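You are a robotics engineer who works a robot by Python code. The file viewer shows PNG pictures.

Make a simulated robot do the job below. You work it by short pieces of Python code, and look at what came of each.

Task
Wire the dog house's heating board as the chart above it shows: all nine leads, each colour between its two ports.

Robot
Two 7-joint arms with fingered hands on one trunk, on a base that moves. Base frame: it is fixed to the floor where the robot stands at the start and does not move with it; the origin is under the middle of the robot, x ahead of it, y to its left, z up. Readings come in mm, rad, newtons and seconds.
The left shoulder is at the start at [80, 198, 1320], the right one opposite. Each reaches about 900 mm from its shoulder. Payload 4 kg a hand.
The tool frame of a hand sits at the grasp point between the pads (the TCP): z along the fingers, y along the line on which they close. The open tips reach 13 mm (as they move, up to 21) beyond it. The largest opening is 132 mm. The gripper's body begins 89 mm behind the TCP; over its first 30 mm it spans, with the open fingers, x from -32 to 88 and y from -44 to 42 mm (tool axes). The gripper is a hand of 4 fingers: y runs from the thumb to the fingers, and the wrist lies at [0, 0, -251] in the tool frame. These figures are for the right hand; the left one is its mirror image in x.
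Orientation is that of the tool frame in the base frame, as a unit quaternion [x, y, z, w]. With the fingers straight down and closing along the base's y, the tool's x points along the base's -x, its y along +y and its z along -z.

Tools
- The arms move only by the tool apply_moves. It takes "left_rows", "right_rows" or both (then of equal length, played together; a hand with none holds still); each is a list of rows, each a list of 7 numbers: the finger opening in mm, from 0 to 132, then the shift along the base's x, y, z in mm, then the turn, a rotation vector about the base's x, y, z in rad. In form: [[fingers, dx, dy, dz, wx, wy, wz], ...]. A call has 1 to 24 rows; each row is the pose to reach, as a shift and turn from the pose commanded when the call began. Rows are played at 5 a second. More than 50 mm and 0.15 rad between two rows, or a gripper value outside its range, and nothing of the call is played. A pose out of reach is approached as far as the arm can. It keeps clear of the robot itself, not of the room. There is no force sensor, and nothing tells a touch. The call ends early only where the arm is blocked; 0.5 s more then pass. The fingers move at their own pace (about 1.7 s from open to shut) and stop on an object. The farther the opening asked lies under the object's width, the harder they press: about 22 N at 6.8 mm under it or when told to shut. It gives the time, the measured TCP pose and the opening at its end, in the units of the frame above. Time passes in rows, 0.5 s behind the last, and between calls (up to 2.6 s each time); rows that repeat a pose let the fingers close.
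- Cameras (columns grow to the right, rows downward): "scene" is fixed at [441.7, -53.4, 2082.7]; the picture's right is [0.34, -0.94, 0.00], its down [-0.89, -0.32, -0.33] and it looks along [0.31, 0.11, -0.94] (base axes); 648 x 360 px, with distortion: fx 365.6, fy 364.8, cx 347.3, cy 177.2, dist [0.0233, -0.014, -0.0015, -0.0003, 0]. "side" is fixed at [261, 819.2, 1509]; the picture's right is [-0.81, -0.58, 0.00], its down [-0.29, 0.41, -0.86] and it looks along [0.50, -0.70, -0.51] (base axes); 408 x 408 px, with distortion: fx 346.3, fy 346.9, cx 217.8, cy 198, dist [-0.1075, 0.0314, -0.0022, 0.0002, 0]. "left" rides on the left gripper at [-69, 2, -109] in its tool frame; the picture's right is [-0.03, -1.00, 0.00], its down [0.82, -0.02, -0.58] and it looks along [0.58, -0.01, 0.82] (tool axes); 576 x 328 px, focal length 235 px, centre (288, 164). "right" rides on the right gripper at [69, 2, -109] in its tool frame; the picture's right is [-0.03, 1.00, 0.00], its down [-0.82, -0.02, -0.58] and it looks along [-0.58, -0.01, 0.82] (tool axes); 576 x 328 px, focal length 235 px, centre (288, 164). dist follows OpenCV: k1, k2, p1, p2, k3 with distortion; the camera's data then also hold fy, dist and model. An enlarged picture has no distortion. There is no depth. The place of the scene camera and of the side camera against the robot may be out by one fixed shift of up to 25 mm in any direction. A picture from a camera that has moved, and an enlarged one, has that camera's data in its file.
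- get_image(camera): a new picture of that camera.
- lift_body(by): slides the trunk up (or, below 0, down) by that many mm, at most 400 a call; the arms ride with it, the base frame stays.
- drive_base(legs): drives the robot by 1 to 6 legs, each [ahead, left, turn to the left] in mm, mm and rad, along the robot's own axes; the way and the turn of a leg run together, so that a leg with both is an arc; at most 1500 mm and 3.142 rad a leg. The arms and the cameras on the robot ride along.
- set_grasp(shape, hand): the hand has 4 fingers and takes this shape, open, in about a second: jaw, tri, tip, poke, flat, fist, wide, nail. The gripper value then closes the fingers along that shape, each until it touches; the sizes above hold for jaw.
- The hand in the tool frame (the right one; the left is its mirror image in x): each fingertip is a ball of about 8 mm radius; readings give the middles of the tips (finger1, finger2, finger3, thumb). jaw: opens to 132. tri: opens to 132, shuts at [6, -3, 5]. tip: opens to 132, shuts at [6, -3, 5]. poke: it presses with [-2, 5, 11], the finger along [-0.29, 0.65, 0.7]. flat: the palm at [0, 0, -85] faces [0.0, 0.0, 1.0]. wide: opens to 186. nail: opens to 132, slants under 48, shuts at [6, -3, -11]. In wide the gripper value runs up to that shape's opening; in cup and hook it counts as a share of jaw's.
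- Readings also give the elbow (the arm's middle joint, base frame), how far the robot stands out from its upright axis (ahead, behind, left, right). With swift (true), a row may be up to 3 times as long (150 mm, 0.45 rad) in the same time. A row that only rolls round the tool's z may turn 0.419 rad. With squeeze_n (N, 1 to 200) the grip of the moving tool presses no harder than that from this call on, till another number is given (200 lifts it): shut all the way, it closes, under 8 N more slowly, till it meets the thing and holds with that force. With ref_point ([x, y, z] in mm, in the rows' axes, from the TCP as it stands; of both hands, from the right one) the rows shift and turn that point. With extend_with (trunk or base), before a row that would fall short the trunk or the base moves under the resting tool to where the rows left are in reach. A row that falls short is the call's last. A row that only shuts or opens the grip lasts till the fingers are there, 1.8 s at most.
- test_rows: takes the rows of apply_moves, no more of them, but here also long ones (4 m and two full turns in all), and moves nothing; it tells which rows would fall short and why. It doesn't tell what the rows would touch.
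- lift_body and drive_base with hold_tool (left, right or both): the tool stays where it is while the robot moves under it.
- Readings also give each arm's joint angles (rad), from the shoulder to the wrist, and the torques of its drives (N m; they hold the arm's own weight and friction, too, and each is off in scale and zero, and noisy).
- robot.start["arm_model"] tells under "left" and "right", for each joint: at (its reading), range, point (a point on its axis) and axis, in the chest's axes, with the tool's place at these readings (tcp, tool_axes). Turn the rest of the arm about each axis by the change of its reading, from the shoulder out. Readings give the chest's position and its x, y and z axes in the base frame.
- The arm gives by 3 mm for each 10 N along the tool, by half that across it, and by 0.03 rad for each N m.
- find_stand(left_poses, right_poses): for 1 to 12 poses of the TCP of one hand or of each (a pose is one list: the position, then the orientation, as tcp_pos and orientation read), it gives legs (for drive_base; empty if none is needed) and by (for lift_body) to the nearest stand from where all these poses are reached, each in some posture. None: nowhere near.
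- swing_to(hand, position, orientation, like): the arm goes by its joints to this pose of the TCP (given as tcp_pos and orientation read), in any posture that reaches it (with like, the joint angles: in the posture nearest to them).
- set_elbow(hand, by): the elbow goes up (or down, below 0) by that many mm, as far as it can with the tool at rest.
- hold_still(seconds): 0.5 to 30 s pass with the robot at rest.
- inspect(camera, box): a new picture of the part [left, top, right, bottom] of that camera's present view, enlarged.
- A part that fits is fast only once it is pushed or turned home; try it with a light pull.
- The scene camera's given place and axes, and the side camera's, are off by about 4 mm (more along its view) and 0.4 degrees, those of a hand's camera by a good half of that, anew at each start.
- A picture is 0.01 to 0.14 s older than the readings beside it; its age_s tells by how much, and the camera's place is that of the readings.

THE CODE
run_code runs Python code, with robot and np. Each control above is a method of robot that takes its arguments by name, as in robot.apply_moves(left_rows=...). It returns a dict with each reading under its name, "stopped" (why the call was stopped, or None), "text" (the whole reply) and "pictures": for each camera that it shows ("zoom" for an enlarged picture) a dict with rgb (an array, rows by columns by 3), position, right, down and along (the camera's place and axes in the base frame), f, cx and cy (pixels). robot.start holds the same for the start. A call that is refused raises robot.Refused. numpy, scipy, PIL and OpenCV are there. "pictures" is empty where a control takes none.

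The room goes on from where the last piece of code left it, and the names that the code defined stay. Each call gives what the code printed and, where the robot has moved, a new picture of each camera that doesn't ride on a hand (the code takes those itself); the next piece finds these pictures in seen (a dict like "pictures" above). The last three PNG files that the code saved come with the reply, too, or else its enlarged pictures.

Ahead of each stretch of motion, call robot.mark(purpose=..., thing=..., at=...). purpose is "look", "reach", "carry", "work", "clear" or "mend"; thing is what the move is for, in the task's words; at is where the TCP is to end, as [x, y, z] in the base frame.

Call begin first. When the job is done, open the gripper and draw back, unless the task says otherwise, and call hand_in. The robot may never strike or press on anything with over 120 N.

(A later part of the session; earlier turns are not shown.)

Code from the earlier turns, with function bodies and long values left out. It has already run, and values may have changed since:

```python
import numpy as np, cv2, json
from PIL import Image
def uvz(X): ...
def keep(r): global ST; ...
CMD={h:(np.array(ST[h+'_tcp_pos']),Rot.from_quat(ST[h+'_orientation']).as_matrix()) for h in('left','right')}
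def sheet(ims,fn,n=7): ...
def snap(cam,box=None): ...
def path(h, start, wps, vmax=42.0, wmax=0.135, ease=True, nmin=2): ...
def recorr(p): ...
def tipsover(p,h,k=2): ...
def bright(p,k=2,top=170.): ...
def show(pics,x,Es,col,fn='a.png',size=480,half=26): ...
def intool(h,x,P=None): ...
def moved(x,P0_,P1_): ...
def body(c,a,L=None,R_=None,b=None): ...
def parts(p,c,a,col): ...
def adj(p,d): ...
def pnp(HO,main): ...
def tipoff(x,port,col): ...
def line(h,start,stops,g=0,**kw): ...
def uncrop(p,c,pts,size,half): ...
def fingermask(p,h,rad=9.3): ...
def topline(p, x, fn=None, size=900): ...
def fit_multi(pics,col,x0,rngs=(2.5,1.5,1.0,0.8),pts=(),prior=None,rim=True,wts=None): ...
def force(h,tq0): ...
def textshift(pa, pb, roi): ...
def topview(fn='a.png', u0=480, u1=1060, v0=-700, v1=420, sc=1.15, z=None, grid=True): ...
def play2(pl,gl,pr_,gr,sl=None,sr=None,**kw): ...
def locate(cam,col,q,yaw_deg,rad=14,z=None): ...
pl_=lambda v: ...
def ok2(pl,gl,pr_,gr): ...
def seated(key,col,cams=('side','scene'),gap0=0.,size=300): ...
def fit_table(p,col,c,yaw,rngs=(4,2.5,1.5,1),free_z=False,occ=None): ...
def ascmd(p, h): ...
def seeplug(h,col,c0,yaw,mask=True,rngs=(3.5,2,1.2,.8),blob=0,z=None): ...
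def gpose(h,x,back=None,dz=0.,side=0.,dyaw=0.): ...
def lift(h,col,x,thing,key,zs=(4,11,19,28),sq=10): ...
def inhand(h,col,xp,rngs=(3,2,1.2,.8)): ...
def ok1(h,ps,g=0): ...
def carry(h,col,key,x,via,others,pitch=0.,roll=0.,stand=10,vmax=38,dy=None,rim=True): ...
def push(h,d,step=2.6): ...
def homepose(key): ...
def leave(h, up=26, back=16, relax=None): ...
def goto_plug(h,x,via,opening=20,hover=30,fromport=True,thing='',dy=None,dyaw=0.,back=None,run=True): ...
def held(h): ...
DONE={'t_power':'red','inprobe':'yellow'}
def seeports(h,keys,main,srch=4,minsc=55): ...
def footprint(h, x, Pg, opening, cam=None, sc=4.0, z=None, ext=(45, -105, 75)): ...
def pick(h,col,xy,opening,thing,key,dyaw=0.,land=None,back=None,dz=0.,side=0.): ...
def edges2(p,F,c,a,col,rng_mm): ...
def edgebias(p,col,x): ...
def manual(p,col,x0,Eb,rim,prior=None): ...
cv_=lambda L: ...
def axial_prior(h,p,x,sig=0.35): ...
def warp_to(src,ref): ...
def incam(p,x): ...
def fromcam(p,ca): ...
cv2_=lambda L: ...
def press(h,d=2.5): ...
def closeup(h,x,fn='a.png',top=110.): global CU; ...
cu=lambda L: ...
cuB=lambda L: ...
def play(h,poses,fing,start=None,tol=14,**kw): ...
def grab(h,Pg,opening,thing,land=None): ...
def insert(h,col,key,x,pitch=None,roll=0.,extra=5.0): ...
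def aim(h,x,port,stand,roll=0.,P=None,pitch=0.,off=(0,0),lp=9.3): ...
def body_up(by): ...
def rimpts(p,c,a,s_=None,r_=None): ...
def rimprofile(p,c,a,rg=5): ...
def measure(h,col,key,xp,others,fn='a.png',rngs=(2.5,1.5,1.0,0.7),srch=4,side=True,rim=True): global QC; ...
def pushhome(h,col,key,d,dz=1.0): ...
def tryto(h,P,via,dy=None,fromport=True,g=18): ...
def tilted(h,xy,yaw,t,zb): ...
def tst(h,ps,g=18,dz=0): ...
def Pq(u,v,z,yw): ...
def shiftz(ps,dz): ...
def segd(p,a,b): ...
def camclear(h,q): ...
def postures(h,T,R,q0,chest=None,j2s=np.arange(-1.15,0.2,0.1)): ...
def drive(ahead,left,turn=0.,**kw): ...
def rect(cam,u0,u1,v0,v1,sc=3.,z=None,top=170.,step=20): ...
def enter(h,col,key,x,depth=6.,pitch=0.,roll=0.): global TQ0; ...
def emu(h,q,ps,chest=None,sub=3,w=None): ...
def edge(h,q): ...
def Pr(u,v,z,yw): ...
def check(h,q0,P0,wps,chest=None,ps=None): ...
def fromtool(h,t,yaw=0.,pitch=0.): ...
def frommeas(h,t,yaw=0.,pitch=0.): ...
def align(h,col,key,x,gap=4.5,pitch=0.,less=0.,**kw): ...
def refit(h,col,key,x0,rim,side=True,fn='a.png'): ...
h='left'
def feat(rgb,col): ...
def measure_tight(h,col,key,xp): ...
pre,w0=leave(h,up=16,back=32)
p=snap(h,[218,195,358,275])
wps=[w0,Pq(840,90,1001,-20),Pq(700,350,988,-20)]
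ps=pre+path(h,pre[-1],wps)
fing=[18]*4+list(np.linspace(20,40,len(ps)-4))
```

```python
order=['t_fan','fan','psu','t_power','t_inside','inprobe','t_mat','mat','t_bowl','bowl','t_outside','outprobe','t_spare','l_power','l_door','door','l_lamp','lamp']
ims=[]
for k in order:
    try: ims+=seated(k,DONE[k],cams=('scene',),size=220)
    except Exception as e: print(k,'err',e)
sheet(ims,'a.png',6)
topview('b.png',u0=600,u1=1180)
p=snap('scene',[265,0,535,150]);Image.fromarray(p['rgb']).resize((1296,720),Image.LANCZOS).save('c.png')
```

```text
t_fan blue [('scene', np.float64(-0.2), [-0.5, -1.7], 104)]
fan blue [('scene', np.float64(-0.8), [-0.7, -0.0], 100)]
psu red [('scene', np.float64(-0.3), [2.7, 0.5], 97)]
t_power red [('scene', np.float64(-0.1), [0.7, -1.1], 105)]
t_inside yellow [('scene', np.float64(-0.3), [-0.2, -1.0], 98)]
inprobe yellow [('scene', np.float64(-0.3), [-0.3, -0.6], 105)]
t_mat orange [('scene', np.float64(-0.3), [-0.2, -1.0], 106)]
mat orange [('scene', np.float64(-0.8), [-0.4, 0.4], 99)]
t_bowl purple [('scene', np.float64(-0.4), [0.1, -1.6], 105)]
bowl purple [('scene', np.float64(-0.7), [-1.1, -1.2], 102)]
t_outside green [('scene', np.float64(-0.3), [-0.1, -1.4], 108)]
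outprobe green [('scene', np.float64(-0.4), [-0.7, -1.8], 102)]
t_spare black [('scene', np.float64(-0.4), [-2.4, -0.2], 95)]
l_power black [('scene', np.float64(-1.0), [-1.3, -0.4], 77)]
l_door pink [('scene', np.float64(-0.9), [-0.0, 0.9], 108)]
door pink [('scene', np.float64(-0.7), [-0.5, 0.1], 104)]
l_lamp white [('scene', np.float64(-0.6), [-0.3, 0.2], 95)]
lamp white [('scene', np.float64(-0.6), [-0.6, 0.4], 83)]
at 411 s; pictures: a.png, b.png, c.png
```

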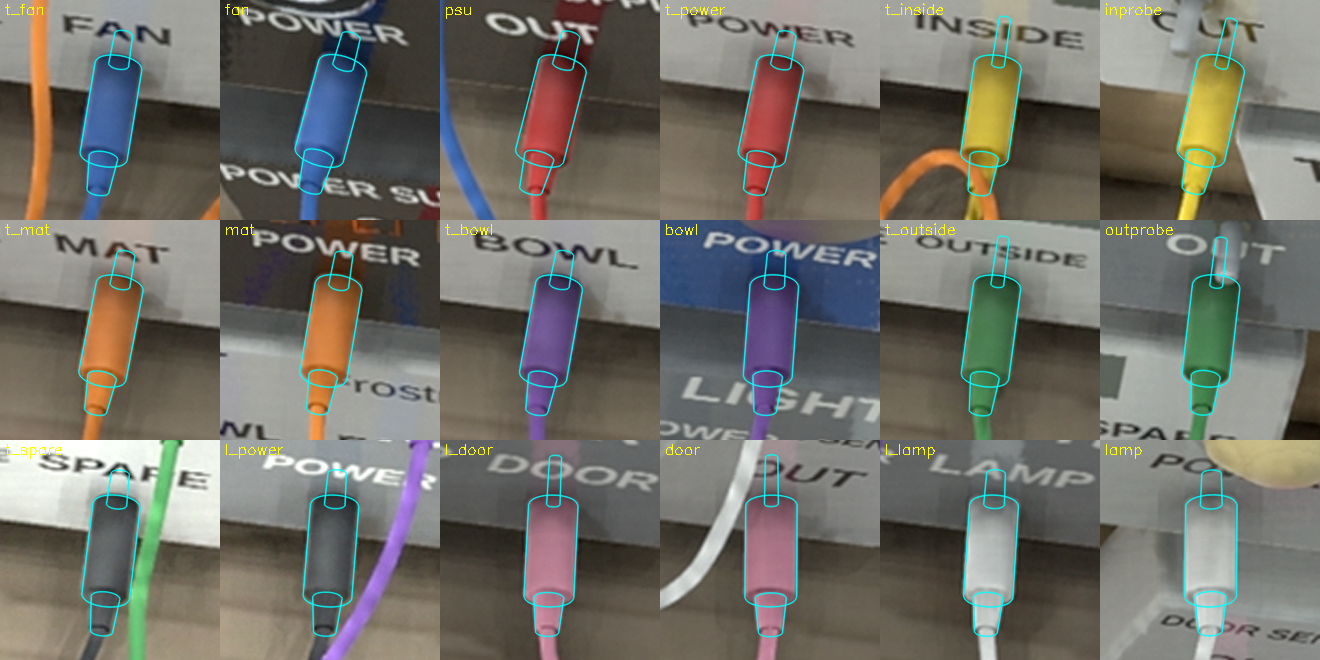

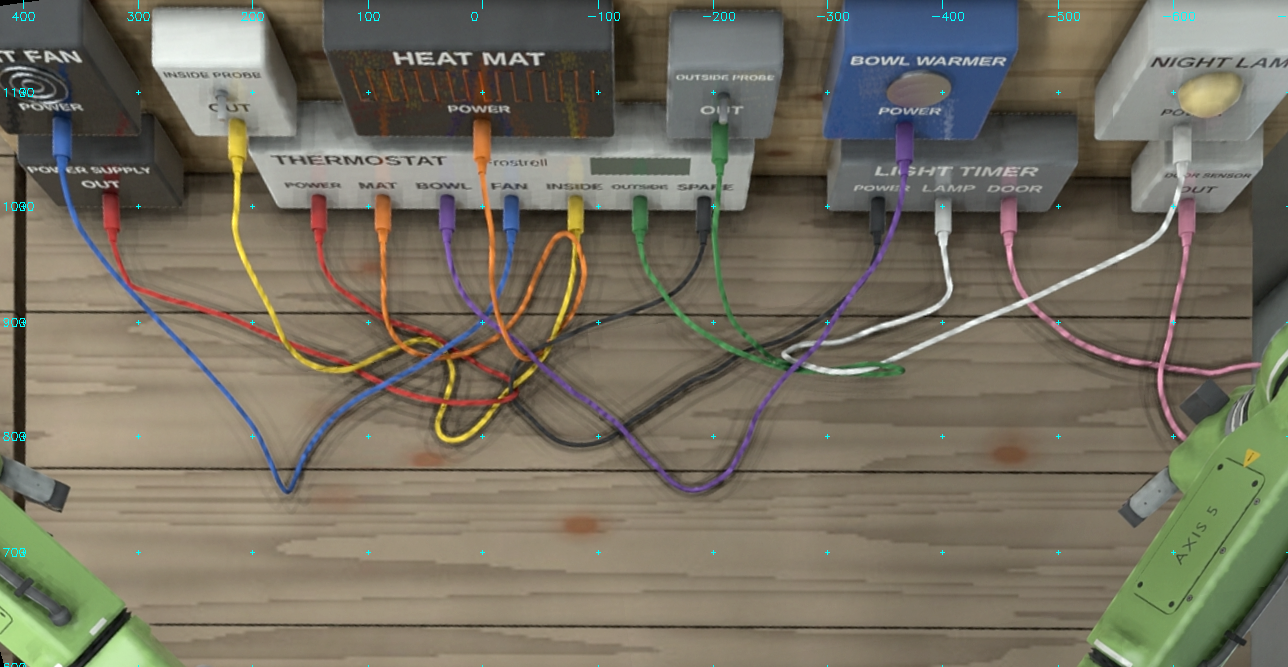

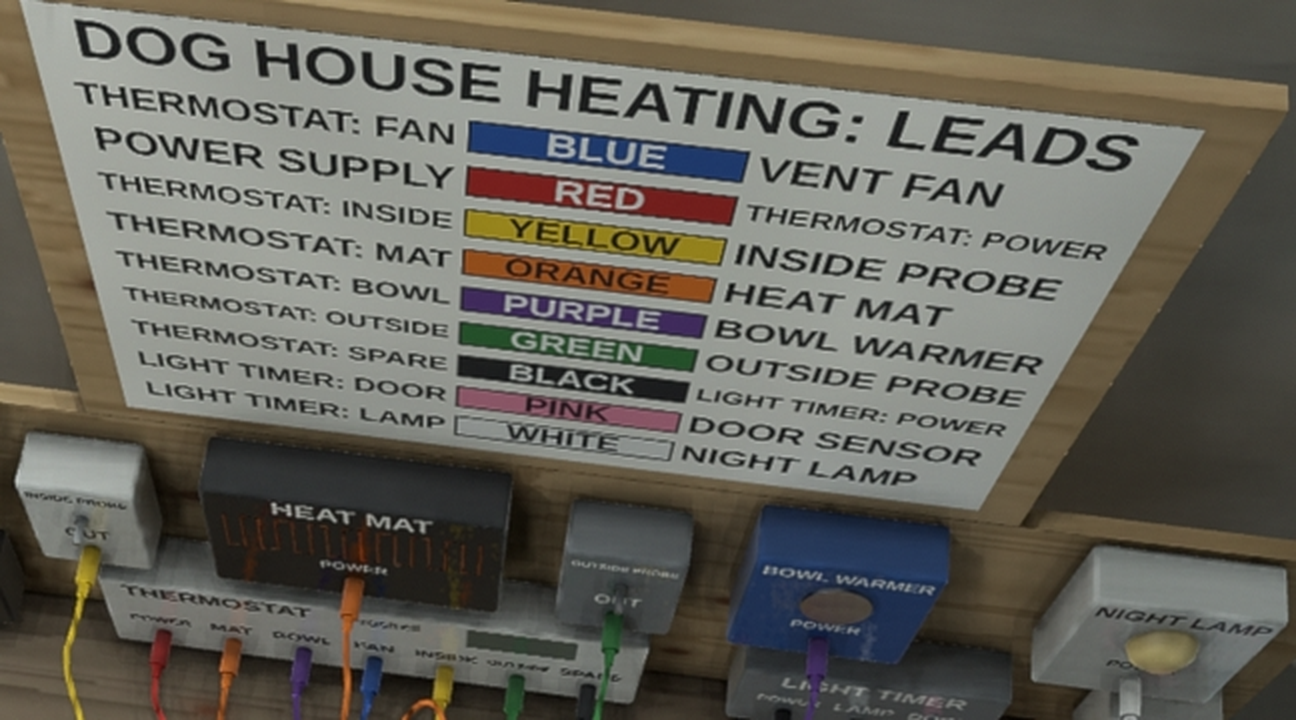

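Request:
hand_in()

```text
Handed in.
```

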